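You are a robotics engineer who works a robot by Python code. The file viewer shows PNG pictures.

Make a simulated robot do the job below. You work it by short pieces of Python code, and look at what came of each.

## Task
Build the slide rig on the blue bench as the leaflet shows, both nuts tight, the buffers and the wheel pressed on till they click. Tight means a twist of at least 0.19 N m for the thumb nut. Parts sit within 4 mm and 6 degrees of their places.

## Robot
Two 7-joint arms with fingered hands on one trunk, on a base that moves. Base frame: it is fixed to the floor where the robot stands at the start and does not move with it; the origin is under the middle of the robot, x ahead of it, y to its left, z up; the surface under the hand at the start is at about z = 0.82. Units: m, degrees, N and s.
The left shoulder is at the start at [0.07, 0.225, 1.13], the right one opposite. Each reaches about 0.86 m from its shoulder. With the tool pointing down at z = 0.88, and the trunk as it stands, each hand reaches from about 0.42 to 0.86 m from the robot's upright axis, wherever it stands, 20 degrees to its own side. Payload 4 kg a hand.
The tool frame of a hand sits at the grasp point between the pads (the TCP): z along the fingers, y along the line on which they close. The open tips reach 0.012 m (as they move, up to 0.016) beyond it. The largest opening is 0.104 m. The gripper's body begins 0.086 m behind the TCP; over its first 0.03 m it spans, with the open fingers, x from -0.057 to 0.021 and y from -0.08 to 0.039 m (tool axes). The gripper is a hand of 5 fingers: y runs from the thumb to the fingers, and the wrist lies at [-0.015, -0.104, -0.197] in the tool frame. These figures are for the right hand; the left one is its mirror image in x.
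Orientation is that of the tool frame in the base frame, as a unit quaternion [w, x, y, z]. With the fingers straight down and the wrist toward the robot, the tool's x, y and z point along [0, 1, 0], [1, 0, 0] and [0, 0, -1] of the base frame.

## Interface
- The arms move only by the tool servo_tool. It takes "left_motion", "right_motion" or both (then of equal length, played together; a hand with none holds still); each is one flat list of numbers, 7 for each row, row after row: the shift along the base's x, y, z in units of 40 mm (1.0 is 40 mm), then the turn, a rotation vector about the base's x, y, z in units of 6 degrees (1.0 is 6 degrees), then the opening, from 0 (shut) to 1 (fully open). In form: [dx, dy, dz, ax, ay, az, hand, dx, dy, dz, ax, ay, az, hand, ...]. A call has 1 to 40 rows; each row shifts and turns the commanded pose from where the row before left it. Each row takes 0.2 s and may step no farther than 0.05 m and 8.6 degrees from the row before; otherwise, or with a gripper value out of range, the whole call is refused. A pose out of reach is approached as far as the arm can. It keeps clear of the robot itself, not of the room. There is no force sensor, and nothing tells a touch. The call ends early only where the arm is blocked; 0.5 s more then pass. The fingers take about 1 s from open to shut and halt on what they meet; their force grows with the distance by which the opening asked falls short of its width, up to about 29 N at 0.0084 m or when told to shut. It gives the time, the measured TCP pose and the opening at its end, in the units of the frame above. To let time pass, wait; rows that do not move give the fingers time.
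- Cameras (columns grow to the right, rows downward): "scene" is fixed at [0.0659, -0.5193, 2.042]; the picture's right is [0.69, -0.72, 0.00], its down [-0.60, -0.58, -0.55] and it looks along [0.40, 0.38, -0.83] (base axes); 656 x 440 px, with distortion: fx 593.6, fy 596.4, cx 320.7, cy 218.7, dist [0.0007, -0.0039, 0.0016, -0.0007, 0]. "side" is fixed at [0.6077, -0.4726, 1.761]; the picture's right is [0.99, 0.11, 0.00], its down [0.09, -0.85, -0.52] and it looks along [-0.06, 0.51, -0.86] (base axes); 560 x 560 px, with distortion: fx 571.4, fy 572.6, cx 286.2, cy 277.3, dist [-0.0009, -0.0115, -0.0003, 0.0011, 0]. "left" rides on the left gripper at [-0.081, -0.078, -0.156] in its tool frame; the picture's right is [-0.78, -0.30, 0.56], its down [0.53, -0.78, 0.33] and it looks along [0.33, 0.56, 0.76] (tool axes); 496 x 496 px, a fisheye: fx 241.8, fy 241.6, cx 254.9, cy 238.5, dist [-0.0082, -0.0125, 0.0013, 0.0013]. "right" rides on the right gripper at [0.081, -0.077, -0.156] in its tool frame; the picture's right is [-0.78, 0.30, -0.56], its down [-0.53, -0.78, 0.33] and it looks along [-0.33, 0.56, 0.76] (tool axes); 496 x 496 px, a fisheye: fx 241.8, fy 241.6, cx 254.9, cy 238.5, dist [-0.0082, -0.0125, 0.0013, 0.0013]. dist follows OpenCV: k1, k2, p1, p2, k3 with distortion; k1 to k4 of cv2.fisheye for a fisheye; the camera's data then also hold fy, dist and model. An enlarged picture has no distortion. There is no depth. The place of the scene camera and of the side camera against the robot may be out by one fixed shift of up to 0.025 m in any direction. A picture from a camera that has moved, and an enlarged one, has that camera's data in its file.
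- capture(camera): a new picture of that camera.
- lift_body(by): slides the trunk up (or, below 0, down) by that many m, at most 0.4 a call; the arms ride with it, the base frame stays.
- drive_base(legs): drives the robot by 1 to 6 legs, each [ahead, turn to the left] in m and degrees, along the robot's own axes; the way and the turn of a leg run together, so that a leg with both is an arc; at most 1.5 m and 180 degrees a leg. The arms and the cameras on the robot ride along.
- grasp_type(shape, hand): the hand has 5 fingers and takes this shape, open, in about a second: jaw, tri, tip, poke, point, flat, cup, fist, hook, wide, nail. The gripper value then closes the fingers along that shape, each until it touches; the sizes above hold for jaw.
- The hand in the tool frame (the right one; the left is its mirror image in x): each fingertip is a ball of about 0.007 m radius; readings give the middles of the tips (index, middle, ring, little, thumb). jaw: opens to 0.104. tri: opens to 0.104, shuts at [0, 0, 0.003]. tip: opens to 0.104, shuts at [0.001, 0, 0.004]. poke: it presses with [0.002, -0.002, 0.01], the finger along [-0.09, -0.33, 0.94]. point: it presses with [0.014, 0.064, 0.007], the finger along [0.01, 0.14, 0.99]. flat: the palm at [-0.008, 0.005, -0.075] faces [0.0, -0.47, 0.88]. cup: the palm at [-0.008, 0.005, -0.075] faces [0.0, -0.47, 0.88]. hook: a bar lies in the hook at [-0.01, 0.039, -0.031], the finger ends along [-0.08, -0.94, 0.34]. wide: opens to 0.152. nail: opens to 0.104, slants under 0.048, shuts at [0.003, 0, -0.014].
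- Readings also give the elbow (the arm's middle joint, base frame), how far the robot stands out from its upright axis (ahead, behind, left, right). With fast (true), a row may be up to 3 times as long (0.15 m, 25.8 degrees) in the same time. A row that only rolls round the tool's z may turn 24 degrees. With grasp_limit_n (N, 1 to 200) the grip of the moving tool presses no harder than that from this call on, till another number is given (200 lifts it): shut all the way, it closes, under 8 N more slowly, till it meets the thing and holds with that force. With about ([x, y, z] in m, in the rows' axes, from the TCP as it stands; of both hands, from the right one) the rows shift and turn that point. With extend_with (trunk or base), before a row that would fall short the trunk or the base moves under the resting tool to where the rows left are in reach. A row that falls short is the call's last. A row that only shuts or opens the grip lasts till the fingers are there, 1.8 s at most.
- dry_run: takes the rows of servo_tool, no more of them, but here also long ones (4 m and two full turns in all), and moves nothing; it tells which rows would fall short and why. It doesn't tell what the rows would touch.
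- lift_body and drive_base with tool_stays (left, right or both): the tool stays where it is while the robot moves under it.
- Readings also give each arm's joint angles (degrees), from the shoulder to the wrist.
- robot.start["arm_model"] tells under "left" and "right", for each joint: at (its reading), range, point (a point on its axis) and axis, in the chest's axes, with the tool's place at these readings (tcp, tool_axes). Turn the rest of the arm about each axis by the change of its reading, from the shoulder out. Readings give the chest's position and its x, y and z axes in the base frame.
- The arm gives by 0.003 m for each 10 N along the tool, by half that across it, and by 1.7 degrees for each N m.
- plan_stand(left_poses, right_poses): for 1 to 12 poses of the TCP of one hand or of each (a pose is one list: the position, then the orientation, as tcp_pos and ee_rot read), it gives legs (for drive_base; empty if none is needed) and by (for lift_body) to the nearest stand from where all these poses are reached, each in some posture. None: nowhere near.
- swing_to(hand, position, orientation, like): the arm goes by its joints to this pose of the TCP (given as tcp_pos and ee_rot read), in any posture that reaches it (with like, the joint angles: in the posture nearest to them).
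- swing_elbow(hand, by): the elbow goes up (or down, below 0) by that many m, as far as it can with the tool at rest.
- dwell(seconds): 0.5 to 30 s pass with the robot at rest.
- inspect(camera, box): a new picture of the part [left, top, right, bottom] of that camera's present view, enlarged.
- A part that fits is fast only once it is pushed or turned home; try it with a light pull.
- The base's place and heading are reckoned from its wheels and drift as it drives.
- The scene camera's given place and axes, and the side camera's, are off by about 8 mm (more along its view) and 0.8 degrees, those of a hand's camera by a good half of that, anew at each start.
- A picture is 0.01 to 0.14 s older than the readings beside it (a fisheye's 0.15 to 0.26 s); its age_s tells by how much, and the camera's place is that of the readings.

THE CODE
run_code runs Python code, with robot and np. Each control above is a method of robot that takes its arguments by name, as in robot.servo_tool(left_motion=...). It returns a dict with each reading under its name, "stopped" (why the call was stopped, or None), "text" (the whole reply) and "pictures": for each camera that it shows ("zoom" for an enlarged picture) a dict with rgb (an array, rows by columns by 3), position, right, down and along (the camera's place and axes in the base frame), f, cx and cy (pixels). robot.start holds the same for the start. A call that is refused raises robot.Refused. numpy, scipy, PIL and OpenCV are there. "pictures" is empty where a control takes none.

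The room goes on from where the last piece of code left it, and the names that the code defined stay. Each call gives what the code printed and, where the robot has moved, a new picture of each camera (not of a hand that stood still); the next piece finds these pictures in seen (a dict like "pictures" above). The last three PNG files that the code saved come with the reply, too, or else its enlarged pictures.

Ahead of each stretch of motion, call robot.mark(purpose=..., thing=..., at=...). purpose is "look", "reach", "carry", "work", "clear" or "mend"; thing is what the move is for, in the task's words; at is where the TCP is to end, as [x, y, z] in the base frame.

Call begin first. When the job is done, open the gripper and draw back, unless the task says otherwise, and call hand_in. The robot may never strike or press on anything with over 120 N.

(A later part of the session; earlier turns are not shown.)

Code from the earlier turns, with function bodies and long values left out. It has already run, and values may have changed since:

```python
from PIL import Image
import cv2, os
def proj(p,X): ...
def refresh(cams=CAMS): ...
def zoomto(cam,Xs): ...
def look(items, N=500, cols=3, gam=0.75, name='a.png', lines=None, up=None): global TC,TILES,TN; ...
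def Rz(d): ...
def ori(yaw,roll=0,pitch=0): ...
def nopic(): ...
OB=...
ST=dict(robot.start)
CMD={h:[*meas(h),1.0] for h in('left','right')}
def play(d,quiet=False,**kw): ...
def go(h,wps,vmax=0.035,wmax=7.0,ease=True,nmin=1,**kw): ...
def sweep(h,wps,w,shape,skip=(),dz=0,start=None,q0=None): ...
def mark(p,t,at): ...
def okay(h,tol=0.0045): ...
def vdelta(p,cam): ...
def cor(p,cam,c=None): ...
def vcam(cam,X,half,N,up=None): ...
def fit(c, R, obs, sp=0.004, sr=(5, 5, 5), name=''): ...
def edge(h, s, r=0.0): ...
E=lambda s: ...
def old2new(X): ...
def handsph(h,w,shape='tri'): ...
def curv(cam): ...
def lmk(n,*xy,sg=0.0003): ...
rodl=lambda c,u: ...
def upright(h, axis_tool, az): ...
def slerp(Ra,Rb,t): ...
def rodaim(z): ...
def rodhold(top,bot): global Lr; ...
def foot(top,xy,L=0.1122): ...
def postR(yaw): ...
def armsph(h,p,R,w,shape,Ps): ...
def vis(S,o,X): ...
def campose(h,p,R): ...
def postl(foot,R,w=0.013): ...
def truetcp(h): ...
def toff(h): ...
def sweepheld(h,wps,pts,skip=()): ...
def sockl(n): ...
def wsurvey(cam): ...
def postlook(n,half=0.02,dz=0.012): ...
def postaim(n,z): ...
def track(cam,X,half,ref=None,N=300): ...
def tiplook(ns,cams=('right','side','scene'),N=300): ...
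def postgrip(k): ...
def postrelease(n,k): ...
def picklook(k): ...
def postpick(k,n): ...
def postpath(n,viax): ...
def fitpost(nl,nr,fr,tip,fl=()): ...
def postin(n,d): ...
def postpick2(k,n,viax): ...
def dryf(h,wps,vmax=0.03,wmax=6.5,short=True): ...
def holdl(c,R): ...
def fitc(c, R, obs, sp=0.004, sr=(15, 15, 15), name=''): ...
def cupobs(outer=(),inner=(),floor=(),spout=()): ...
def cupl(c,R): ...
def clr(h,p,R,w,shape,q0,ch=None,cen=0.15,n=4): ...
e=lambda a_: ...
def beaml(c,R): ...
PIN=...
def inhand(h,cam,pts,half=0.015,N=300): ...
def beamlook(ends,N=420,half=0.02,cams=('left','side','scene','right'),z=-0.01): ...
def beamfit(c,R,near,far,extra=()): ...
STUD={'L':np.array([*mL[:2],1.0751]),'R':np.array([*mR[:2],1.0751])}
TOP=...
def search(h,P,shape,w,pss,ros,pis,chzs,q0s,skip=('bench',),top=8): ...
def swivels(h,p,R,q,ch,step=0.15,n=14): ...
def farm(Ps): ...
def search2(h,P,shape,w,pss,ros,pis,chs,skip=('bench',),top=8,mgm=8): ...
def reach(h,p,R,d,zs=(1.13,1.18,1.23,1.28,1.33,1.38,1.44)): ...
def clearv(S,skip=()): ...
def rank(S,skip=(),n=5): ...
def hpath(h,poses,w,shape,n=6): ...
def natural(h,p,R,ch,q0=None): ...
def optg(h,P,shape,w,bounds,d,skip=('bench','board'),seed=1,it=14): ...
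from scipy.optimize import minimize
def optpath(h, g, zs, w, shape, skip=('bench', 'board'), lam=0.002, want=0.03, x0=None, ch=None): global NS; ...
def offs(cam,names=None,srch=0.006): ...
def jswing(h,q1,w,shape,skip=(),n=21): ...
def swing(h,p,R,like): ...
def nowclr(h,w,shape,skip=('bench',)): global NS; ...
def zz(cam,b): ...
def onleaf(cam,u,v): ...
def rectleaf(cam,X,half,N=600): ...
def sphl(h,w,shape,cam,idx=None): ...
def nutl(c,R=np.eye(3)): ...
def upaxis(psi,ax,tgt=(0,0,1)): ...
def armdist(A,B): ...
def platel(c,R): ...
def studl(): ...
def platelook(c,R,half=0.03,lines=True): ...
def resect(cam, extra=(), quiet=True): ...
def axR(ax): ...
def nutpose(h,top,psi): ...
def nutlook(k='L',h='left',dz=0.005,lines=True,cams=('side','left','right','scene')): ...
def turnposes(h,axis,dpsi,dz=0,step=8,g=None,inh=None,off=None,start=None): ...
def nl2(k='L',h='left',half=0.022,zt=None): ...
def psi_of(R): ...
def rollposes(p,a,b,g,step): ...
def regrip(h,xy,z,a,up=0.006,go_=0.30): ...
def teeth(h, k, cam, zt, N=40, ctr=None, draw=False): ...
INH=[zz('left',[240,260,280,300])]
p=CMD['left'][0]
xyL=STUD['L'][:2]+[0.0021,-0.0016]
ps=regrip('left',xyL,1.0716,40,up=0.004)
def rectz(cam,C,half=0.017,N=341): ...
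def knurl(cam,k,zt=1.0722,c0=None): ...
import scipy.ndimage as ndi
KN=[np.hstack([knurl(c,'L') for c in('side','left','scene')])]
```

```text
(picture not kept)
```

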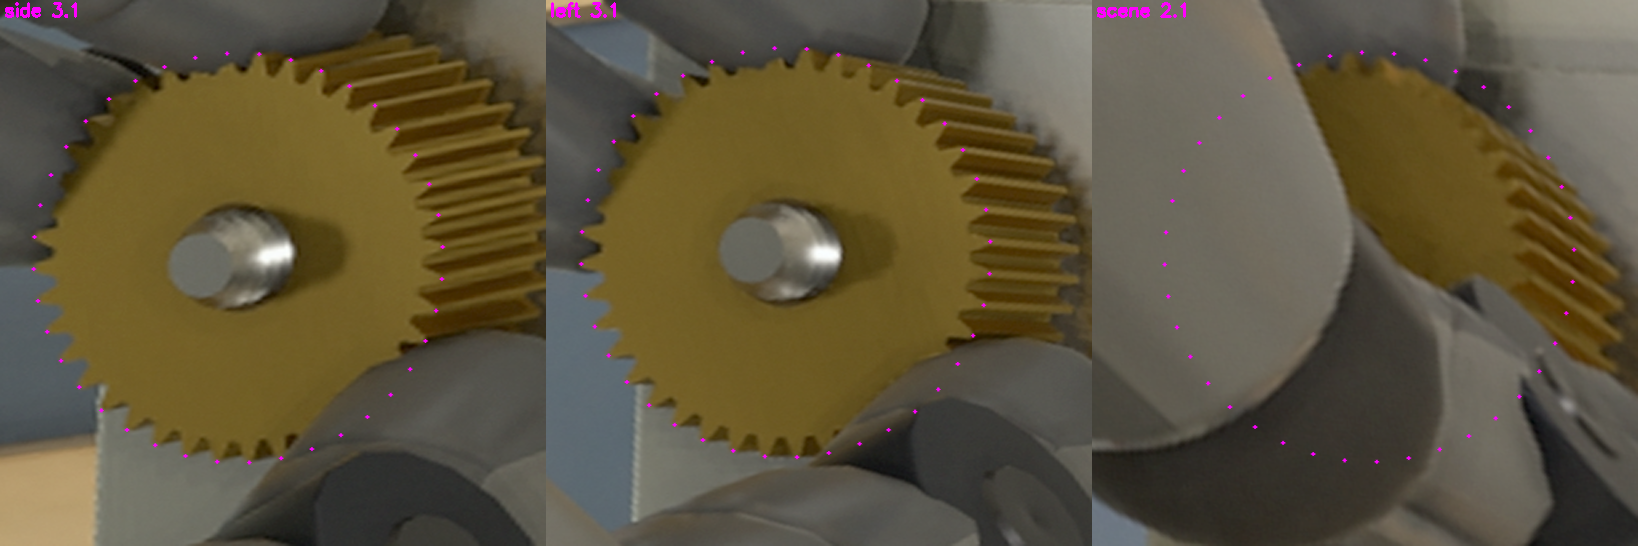

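```python
def twist(h,k,d,shift=(0,0,0),cams=('side','left'),zt=1.0722,**kw):
    p,R,g=CMD[h];n=int(np.ceil(abs(d)/7))+1;w=np.ones(n);w[0]=0.6;w[-1]=0.4
    play({h:[(p+np.array(shift)*t,Rz(d*t)@R,g) for t in np.cumsum(w)/w.sum()]},**kw)
    refresh();resect(h);nopic();nopic();print('psi',round(psi_of(CMD[h][1]),1));KN.append(np.hstack([knurl(c,k,zt) for c in cams]));Image.fromarray(KN[-1]).save('a.png')
twist('left','L',-22.5,(-0.0004,-0.0012,0))
```

```text
t=490.9 left tcp [0.4798 0.1065 1.0711] err mm [-1.5  1.8 -0.5] rot [0.  0.  0.1] w 0.0184 q [  75   30 -116  133   28 -100  129] chest z 1.439
left resect n 12 d [-1.31  0.73 -0.47 -0.08  0.04 -0.08] rms 0.03
psi 17.5
side phase 8.04 centre -0.45 -0.38 score 198.9
left phase 8.2 centre -0.26 -0.44 score 158.3
at 491 s; pictures: scene, left, side, n.png, a.png
```

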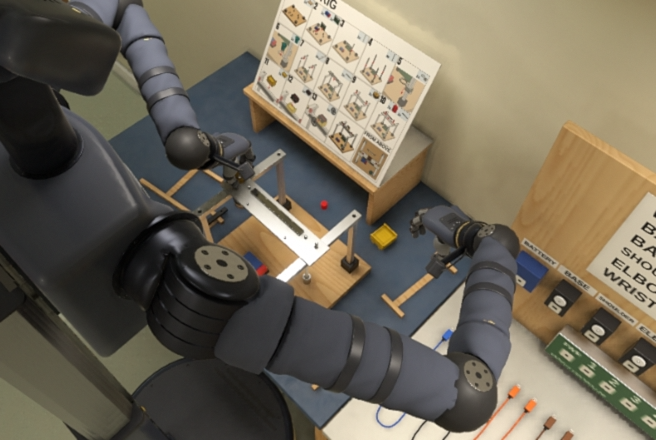

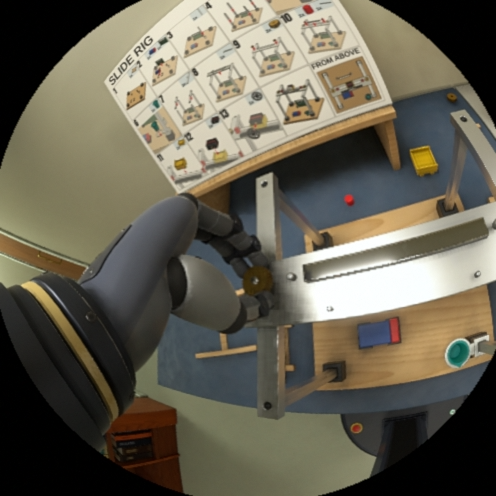

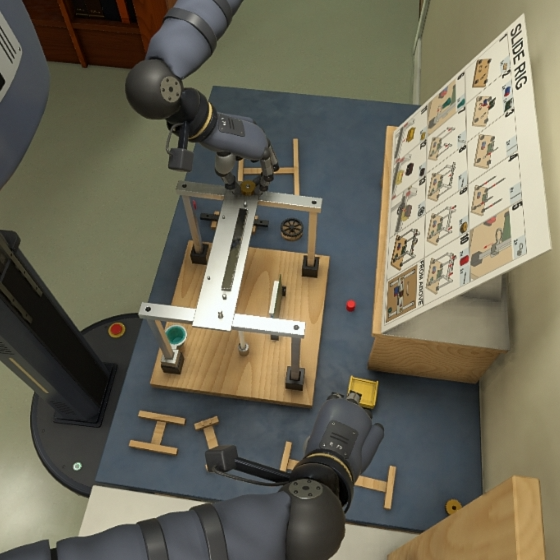

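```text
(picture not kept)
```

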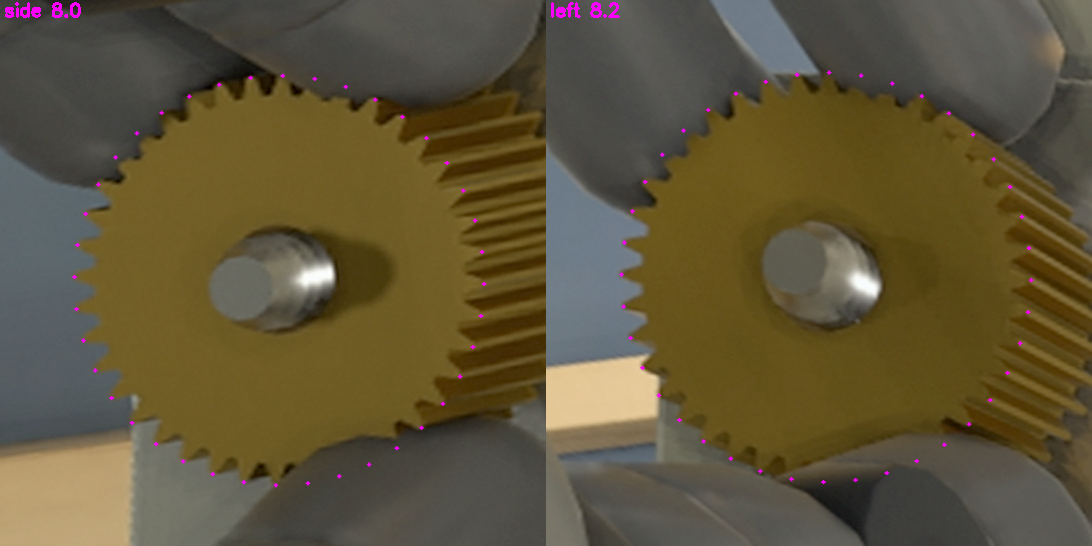

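```python
twist('left','L',-31.5,(0,0.0002,0),cams=('side','left','scene'))
twist('left','L',-31.5,(0,0,0),cams=('side','left','scene'))
Image.fromarray(np.vstack(KN[-2:])).save('a.png')
```

```text
t=492.6 left tcp [0.4797 0.107  1.0721] err mm [-1.5  2.   0.5] rot [-0.  -0.2  0.4] w 0.0179 q [  83   39 -126  137   16  -74  105] chest z 1.4392
left resect n 16 d [ 1.21  1.8  -1.81  0.01  0.08 -0.04] rms 0.07
psi -14.0
side phase 1.46 centre 0.34 -0.02 score 173.2
left phase 1.49 centre 0.54 -0.37 score 166.9
scene phase 1.47 centre 0.43 0.07 score 120.2
t=494.1 left tcp [0.4795 0.1065 1.0719] err mm [-1.8  1.5  0.3] rot [-0.1 -0.1  0.2] w 0.0179 q [  86   50 -126  133   20  -44   70] chest z 1.4376
left resect n 11 d [ 0.91  0.46 -1.41 -0.15 -0.08 -0.1 ] rms 0.1
psi -45.5
side phase 1.9 centre 0.25 -1.58 score 58.2
left phase 6.31 centre 0.7 -0.7 score 207.5
scene phase 6.2 centre 0.6 -0.64 score 115.1
at 494 s; pictures: scene, left, side, n.png, a.png
```

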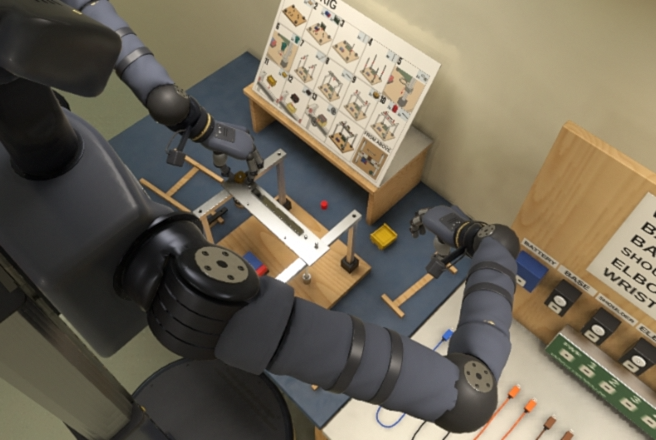

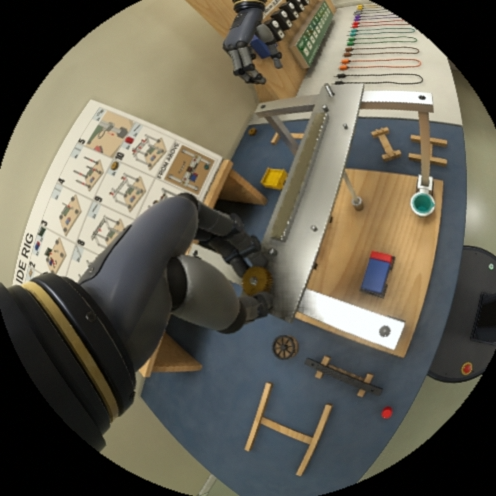

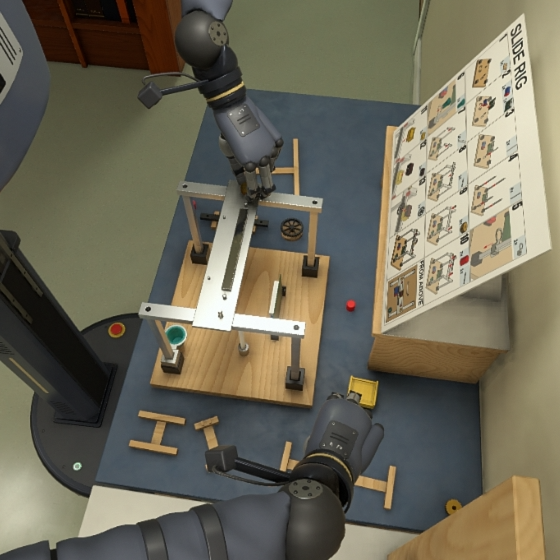

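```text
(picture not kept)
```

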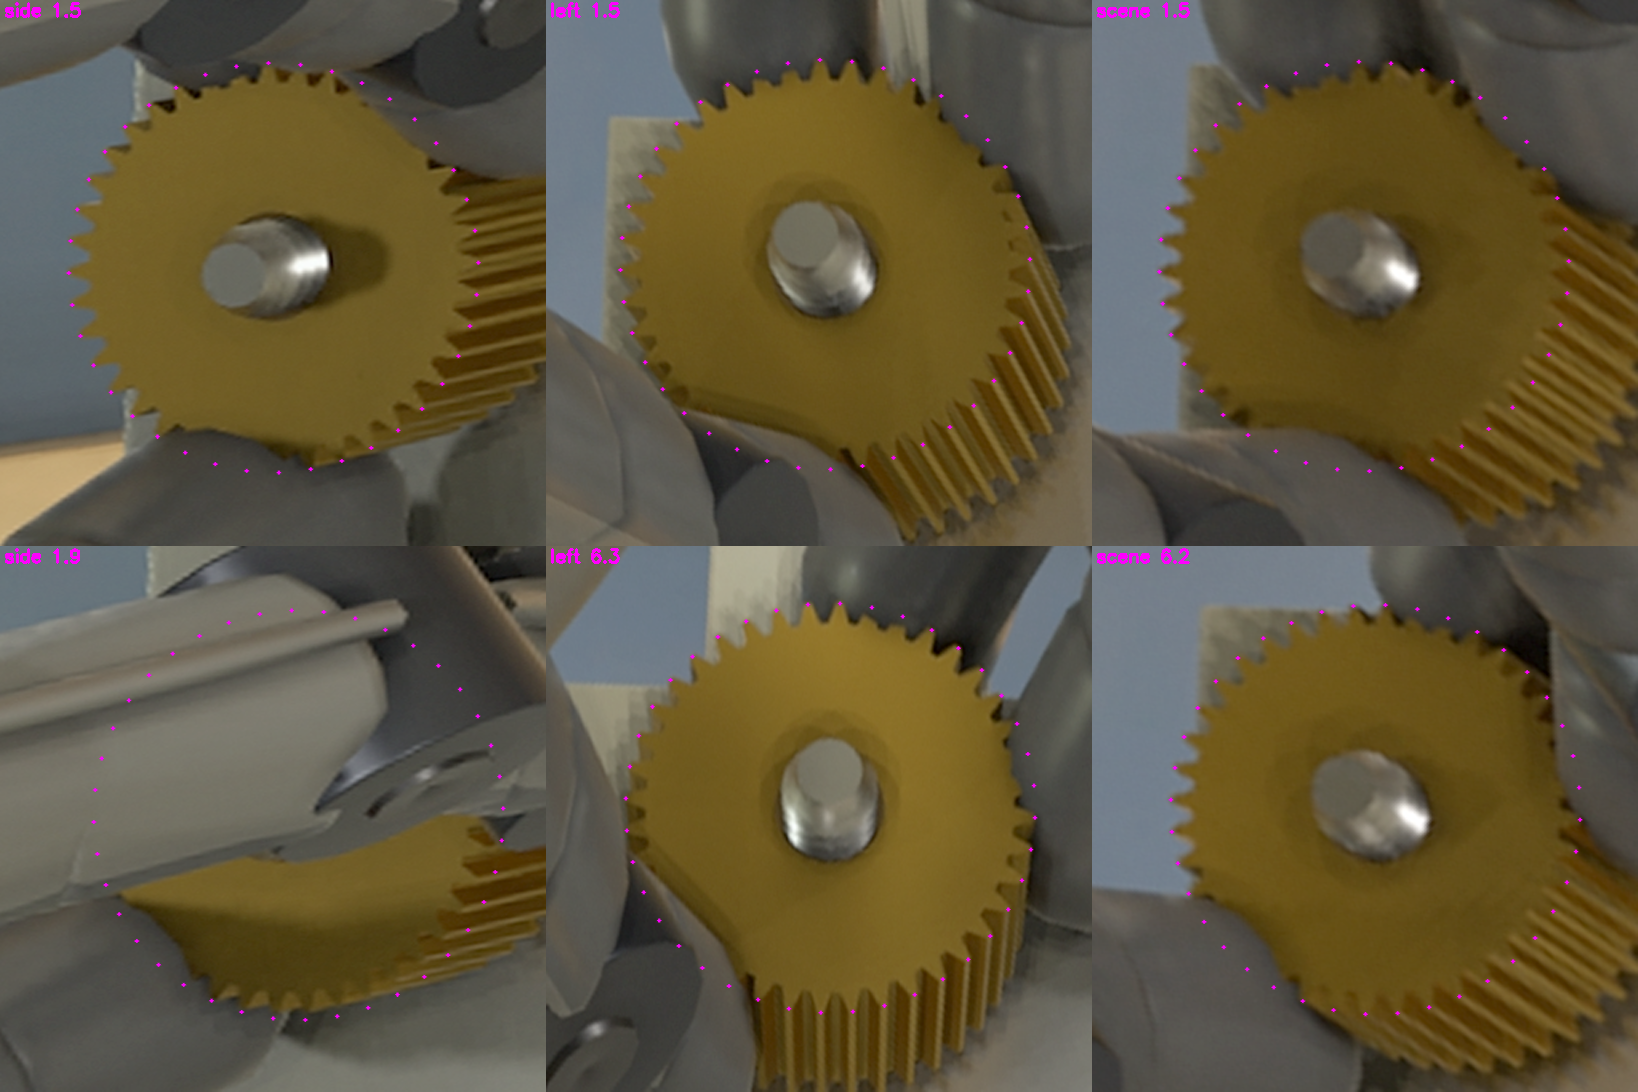

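```python
xyL=STUD['L'][:2]+[0.0014,-0.0026]
play({'left':regrip('left',xyL,1.0714,40,up=0.003)});okay('left')
refresh();resect('left');KN=[np.hstack([knurl(c,'L') for c in('side','left')])]
twist('left','L',-22.5,(0.0002,0.0002,0))
twist('left','L',-31.5,(0,0.0002,0))
Image.fromarray(np.hstack([np.vstack([k[:,:546],k[:,546:]]) for k in KN])).save('a.png')
```

```text
t=498.4 left tcp [0.48   0.1064 1.0714] err mm [-1.   1.4  0. ] rot [ 0.2 -0.2  0. ] w 0.0164 q [  67   25 -106  127   36 -114  143] chest z 1.4406
left resect n 8 d [ 0.06  0.3  -0.45 -0.04  0.04  0.02] rms 0.02
side phase 6.33 centre 0.71 0.42 score 205.1
left phase 6.31 centre 0.07 -0.44 score 240.8
t=500.4 left tcp [0.4808 0.105  1.0702] err mm [-0.4 -0.2 -1.2] rot [ 0.3 -0.   0.3] w 0.0164 q [  73   30 -114  133   27 -101  128] chest z 1.4403
left resect n 12 d [-0.12  1.09 -0.33 -0.13  0.06  0.07] rms 0.04
psi 17.5
side phase 6.36 centre 0.65 -0.08 score 180.1
left phase 6.98 centre 0.81 -0.22 score 122.7
t=502.0 left tcp [0.4799 0.1067 1.0706] err mm [-1.3  1.3 -0.8] rot [ 0.2 -0.  -0.1] w 0.0156 q [  82   40 -125  137   16  -74  104] chest z 1.4402
left resect n 8 d [-0.61  0.4   0.17 -0.47 -0.2  -0.91] rms 0.11
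psi -14.0
side phase 6.2 centre -0.22 -0.51 score 145.3
left phase 6.76 centre -0.09 -0.2 score 114.2
at 502 s; pictures: scene, left, side, n.png, a.png
```

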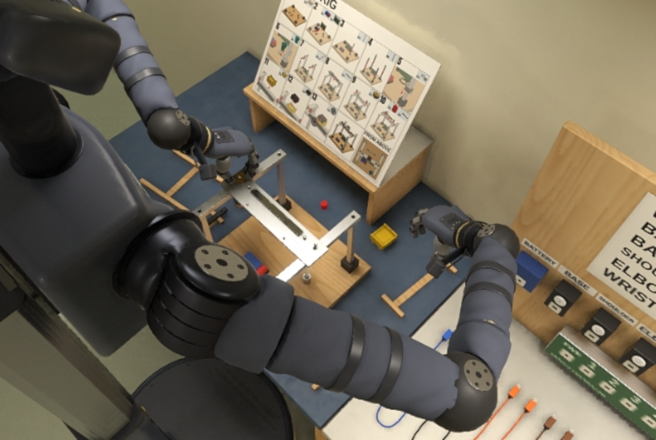

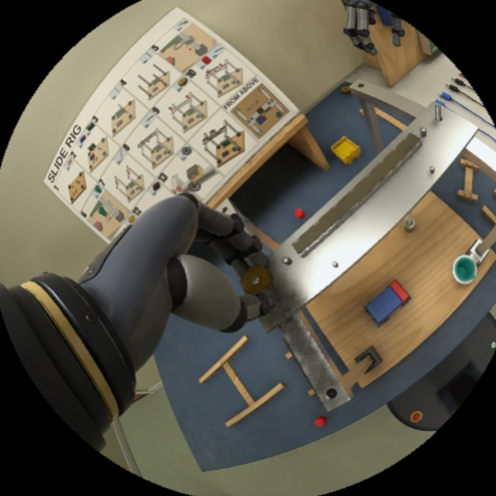

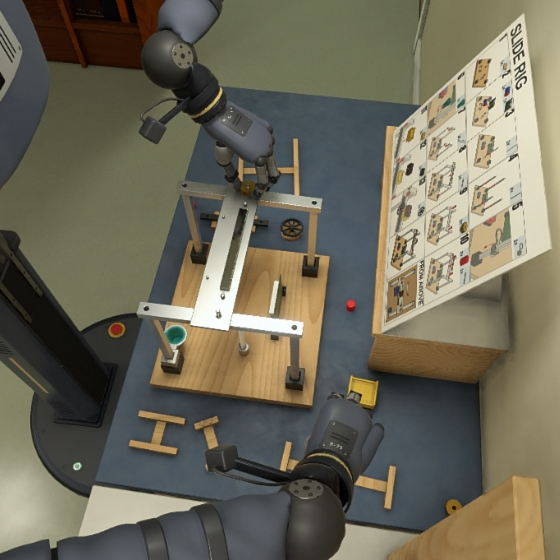

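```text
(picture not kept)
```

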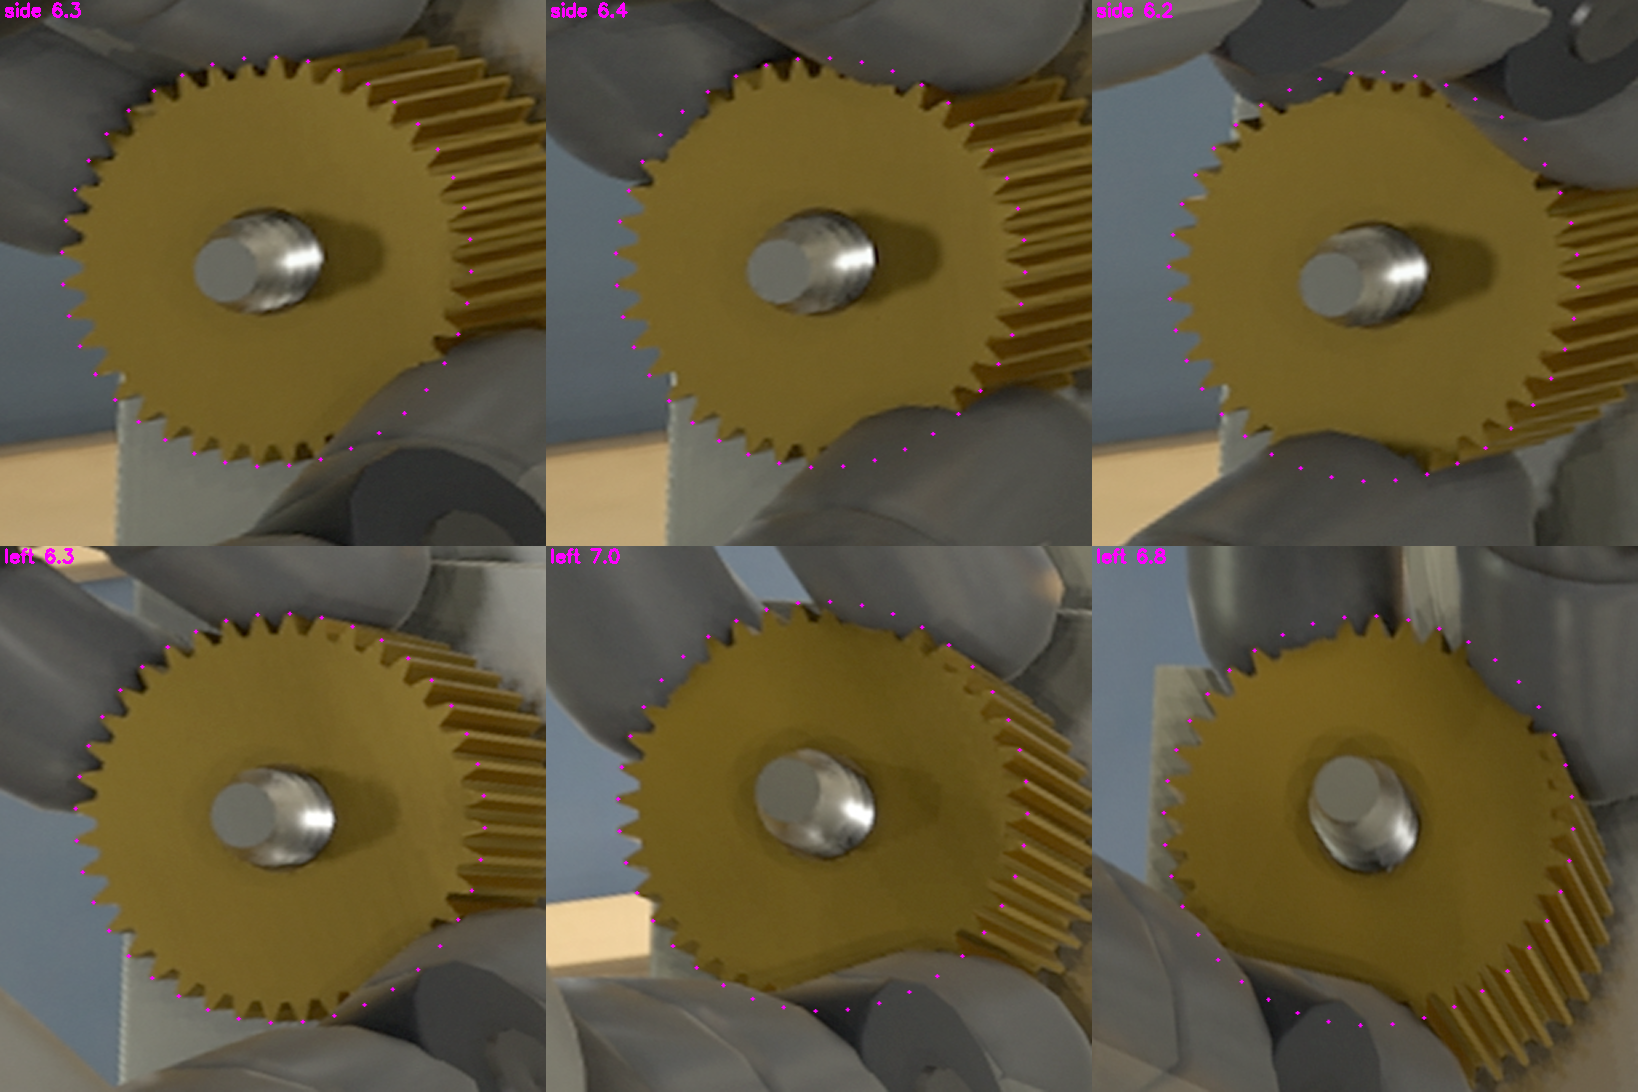

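```python
print(ST['left_fingertips'])
go('left',[(None,None,0.0)],grasp_limit_n=24,quiet=True);print(ST['left_grip_width'],ST['left_fingertips'])
KN=[]
twist('left','L',-6.5,cams=('side','scene'));print(ST['left_fingertips'])
twist('left','L',-6.5,cams=('side','scene'));print(ST['left_fingertips'])
o=offs('side',['W0','W2','W4','W7','W8','W9']);nopic();nopic()
Image.fromarray(np.vstack(KN)).save('b.png')
look([('side',PIN[k],0.02) for k in PIN],N=300,cols=4,lines=[[PIN[k]] for k in PIN])
```

```text
[[-0.0088, 0.0146, 0.0035], [0.0092, 0.0153, 0.0043], [0.0254, -0.0041, -0.065], [0.0369, -0.0064, -0.0708], [-0.001, -0.0153, 0.0036]]
0.0141 [[-0.008, 0.0158, 0.0045], [0.01, 0.0145, 0.0039], [0.0254, -0.0041, -0.065], [0.0372, -0.0056, -0.069], [0.0003, -0.0151, 0.0028]]
t=503.4 left tcp [0.4813 0.1054 1.0719] err mm [0.1 0.  0.5] rot [ 0.2 -0.1  0.5] w 0.0141 q [  83   42 -126  136   15  -68   98] chest z 1.4401
left resect n 17 d [ 0.37  1.84 -0.75 -0.07 -0.04 -0.16] rms 0.07
psi -20.5
side phase 1.06 centre 1.42 0.4 score 111.9
scene phase 3.35 centre 2.37 0.39 score 83.0
[[-0.008, 0.0158, 0.0045], [0.0114, 0.0147, 0.0034], [0.0254, -0.0041, -0.065], [0.0372, -0.0056, -0.069], [-0.0001, -0.0151, 0.0026]]
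t=504.0 left tcp [0.4795 0.1078 1.0722] err mm [-1.7  2.4  0.8] rot [ 0.2 -0.   0.5] w 0.0141 q [  82   45 -124  136   15  -62   90] chest z 1.4408
left resect n 7 d [ 0.39 -0.45 -0.54 -0.58 -0.32 -1.37] rms 0.18
psi -27.0
side phase 5.01 centre 0.97 1.17 score 100.1
scene phase 5.49 centre -0.27 0.87 score 69.7
[[-0.008, 0.0158, 0.0045], [0.0114, 0.0147, 0.0034], [0.0254, -0.0041, -0.065], [0.0372, -0.0056, -0.069], [-0.0002, -0.015, 0.003]]
side W0:0.73[-0.2, -0.0, 0.0] W2:0.90[-0.0, -0.1, 0.0] W4:0.67[0.1, -0.1, 0.0] W7:0.95[0.1, -0.0, 0.0] W8:0.95[0.0, 0.0, -0.0]
at 504 s; pictures: scene, left, side, n.png, b.png, a.png
```

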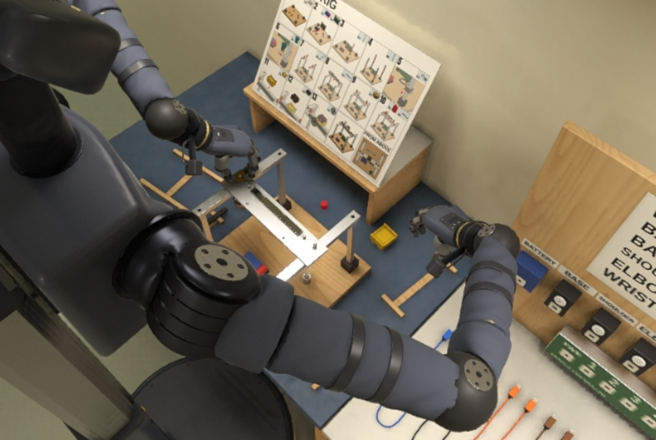

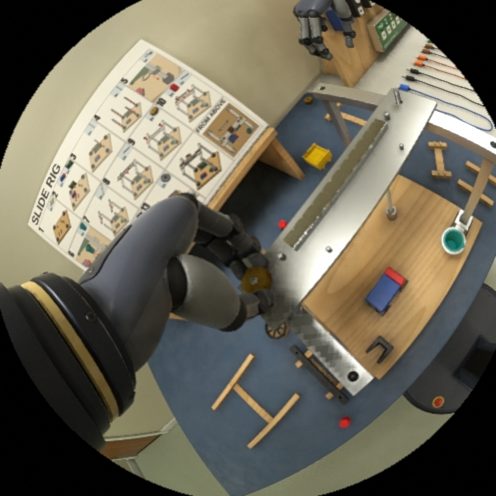

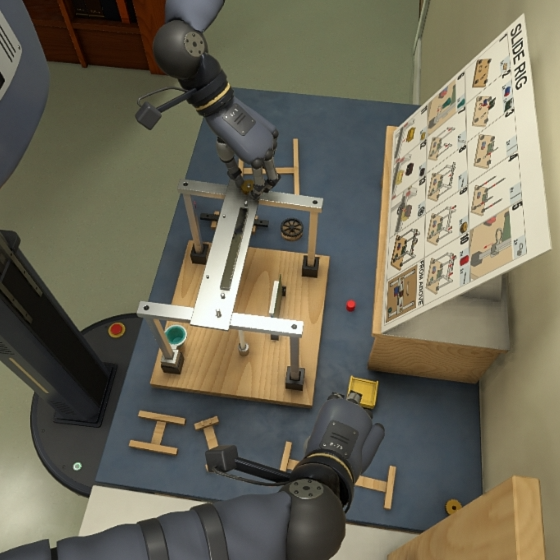

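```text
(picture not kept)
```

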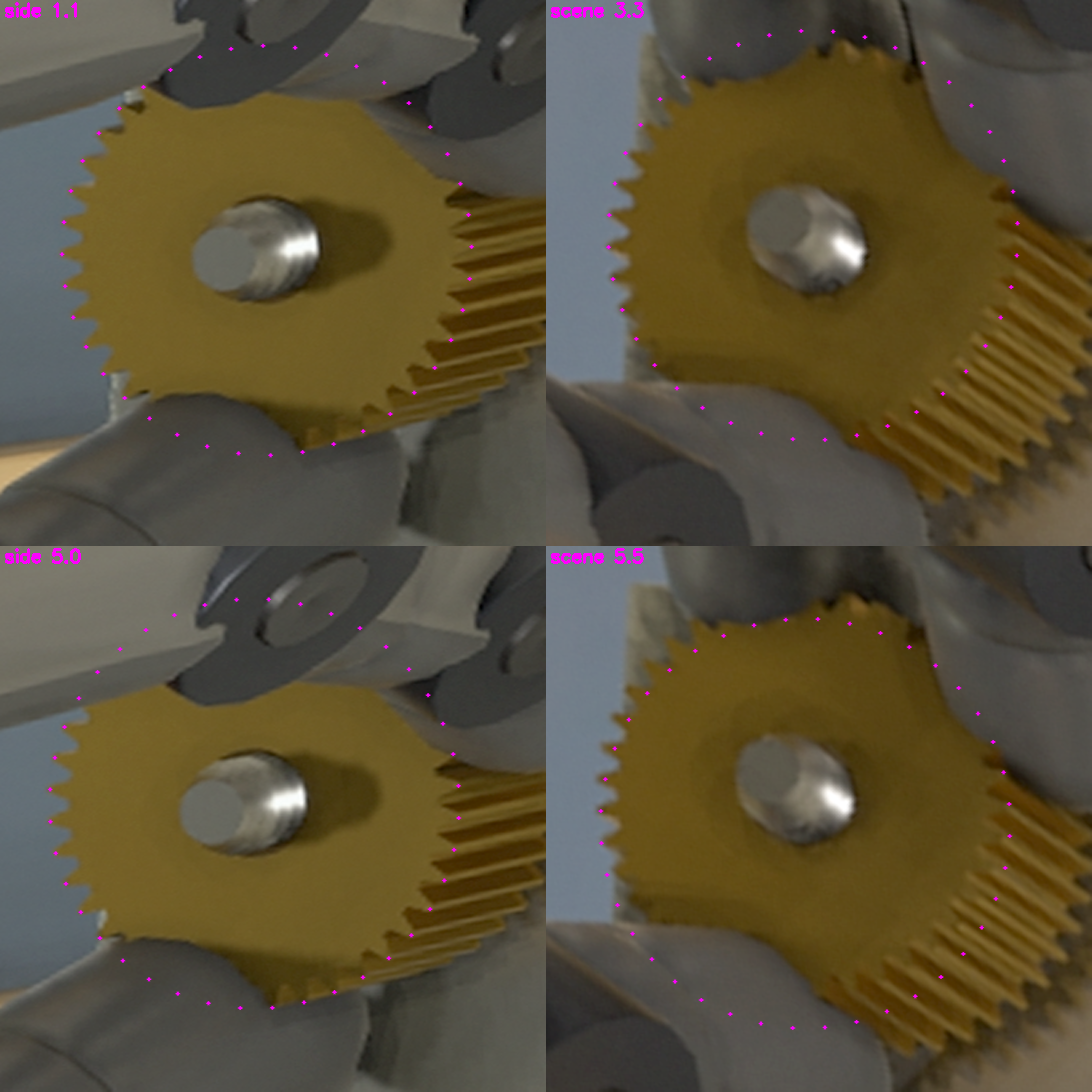

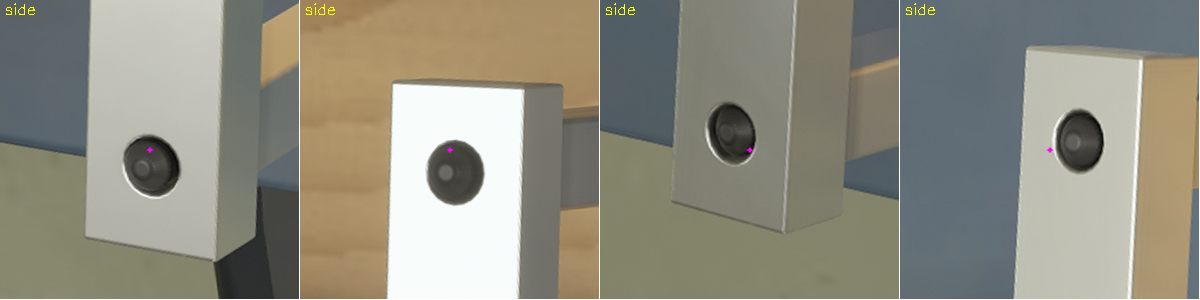

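```python
KN=[]
twist('left','L',-6.5,cams=('side','scene','left'))
twist('left','L',-6.5,cams=('side','scene','left'));print(ST['left_fingertips'])
o=offs('side',['W0','W2','W4','W7','W8','W9']);nopic();nopic()
Image.fromarray(np.vstack(KN)).save('a.png')
```

```text
t=505.6 left tcp [0.4791 0.1066 1.0714] err mm [-2.   1.2  0. ] rot [0.3 0.  0.7] w 0.0137 q [  84   46 -126  135   16  -56   85] chest z 1.4407
left resect n 15 d [ 0.56  1.09 -1.59 -0.01 -0.03 -0.02] rms 0.08
psi -33.5
side phase 6.62 centre 1.01 -0.87 score 76.6
scene phase 5.73 centre 0.52 -2.44 score 71.8
left phase 7.56 centre 1.65 -0.47 score 116.5
t=506.6 left tcp [0.4789 0.1065 1.0714] err mm [-2.3  1.1  0. ] rot [-0.2  0.2  0.8] w 0.0131 q [  84   49 -125  134   18  -50   77] chest z 1.4405
left resect n 13 d [ 1.71  0.35 -0.89 -0.11 -0.14  0.03] rms 0.09
psi -40.0
side phase 3.59 centre 0.49 -2.1 score 59.0
scene phase 8.53 centre 0.57 -0.91 score 85.8
left phase 8.93 centre 1.04 -0.48 score 130.3
[[-0.0078, 0.0139, 0.0043], [0.0096, 0.0149, 0.0038], [0.0254, -0.0041, -0.065], [0.0372, -0.0056, -0.069], [0.0013, -0.0154, 0.0024]]
side W0:0.73[-0.2, -0.0, 0.0] W2:0.89[-0.0, -0.1, 0.0] W4:0.61[-0.1, -0.0, 0.0] W7:0.94[0.1, 0.0, -0.0] W8:0.95[-0.0, 0.0, 0.0]
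at 507 s; pictures: scene, left, side, n.png, a.png
```

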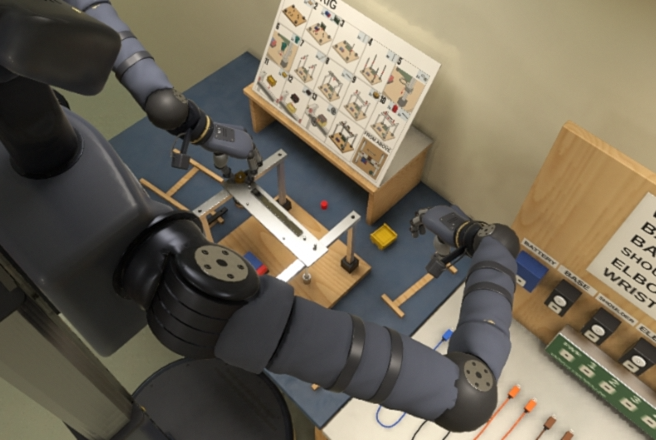

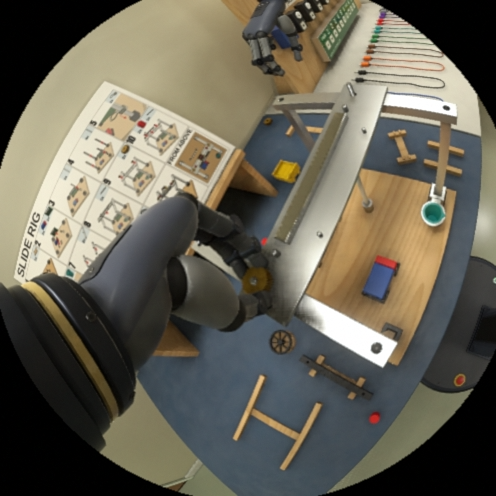

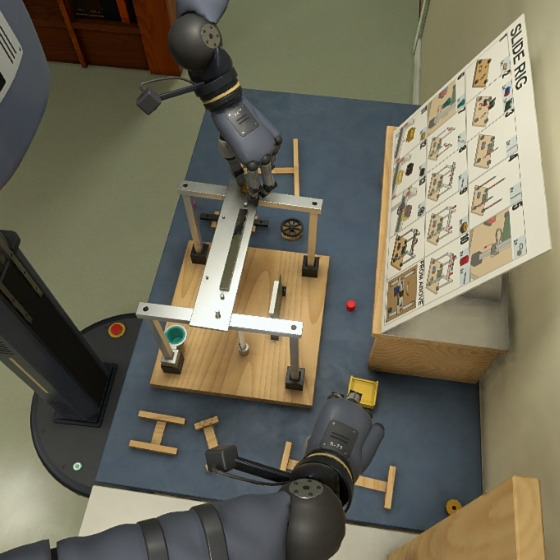

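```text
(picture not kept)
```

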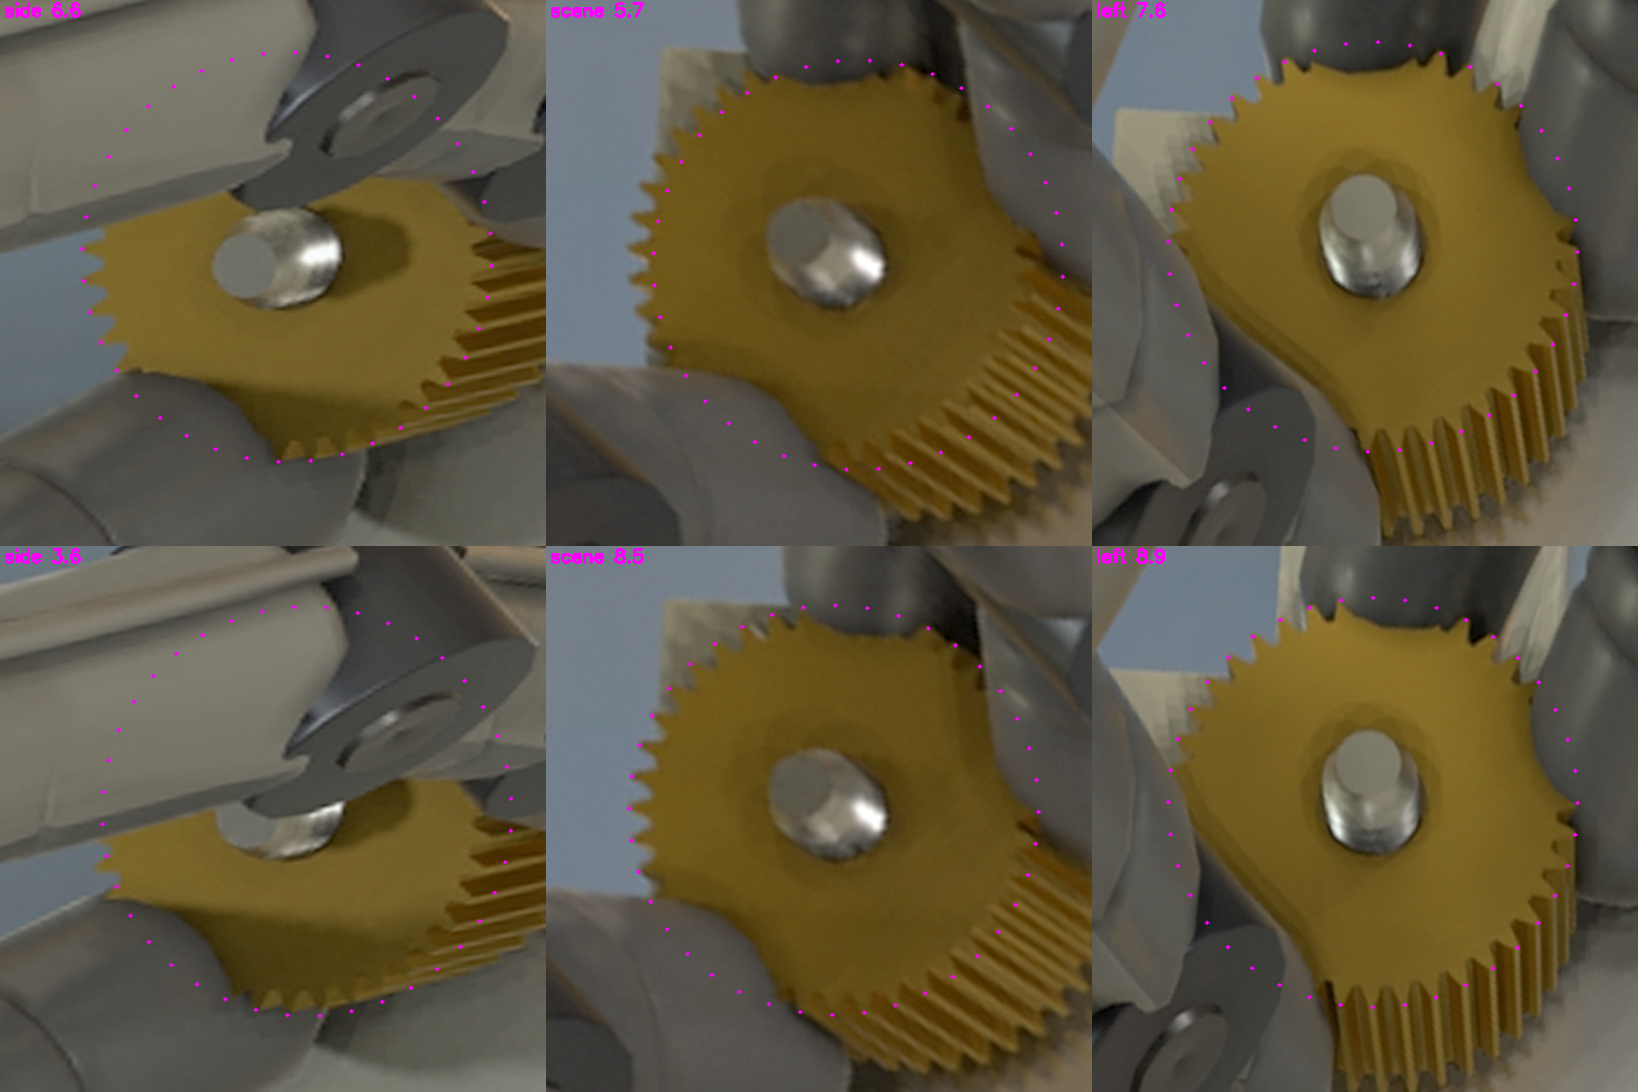

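```python
mark('clear','thumb nut',[0.46,0.27,1.04])
go('left',[(None,None,0.28)])
p=CMD['left'][0]
OB['nutL']=TOP['nutL']
wl=[(p+[0,0,0.035],None,0.3),(np.array([0.475,0.19,1.11]),ori(-62,0,-4),0.32),(np.array([0.47,0.26,1.04]),ori(-82,0,-8),0.32)]
sweep('left',wl,0.03,'tri',skip=('nutL','studL','top','rail'))
if dryf('left',wl): go('left',wl,vmax=0.028,grasp_limit_n=12)
refresh();resect('left');resect('right');nopic();nopic()
look([('side',STUD['L'],0.025),('right',STUD['L']-[0,0,0.008],0.025),('left',STUD['L']-[0,0,0.008],0.025),('side',STUD['R'],0.025),('left',STUD['R'],0.025),('right',STUD['R'],0.025),('side',[0.847,-0.294,0.83],0.04),('scene',[0.847,-0.294,0.83],0.04),('right',[0.847,-0.294,0.83],0.04)],N=500,lines=studl())
```

```text
t=508.7 left tcp [0.4795 0.1066 1.071 ] err mm [-1.7  1.2 -0.4] rot [ 0.  -0.1  0.3] w 0.0301 q [  84   49 -125  134   18  -49   76] chest z 1.4397
sweep left clear (0.0338, 'beamL', 4, 0) margin 7 err 0.0 q [ 41.  78. -77. 111. 119. -38. -80.]
10 every row is in reach
t=511.4 left tcp [0.4696 0.2614 1.0404] err mm [-0.4  1.4  0.4] rot [ 0.1 -0.   0. ] w 0.033 q [  81   77 -122  111  132  -31  -89] chest z 1.4375
left resect n 12 d [ 0.48  0.03 -0.94  0.05  0.05  0.03] rms 0.04
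right resect n 17 d [-0.36  0.9  -0.63  0.02  0.01  0.03] rms 0.03
at 511 s; pictures: scene, left, side, n.png, a.png
```

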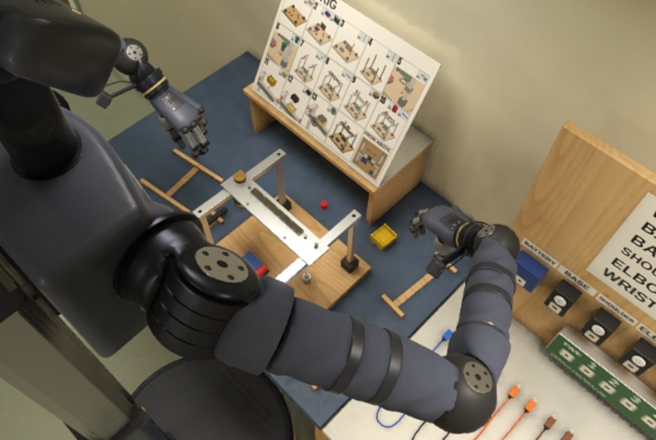

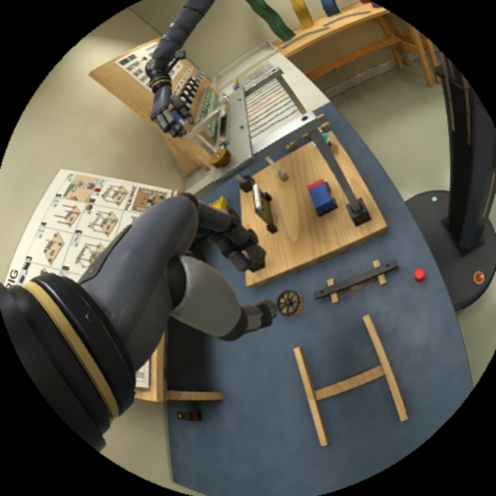

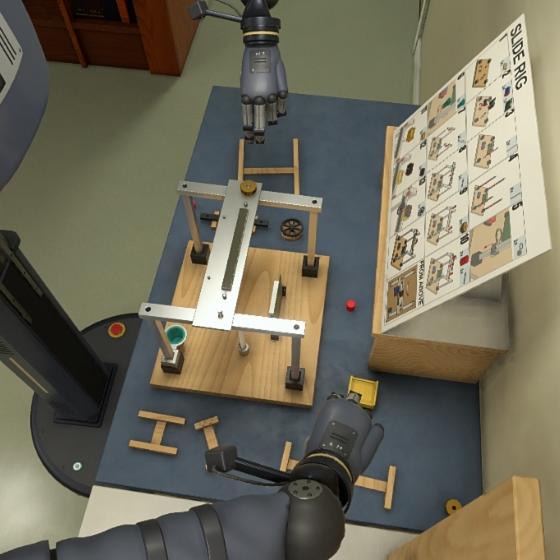

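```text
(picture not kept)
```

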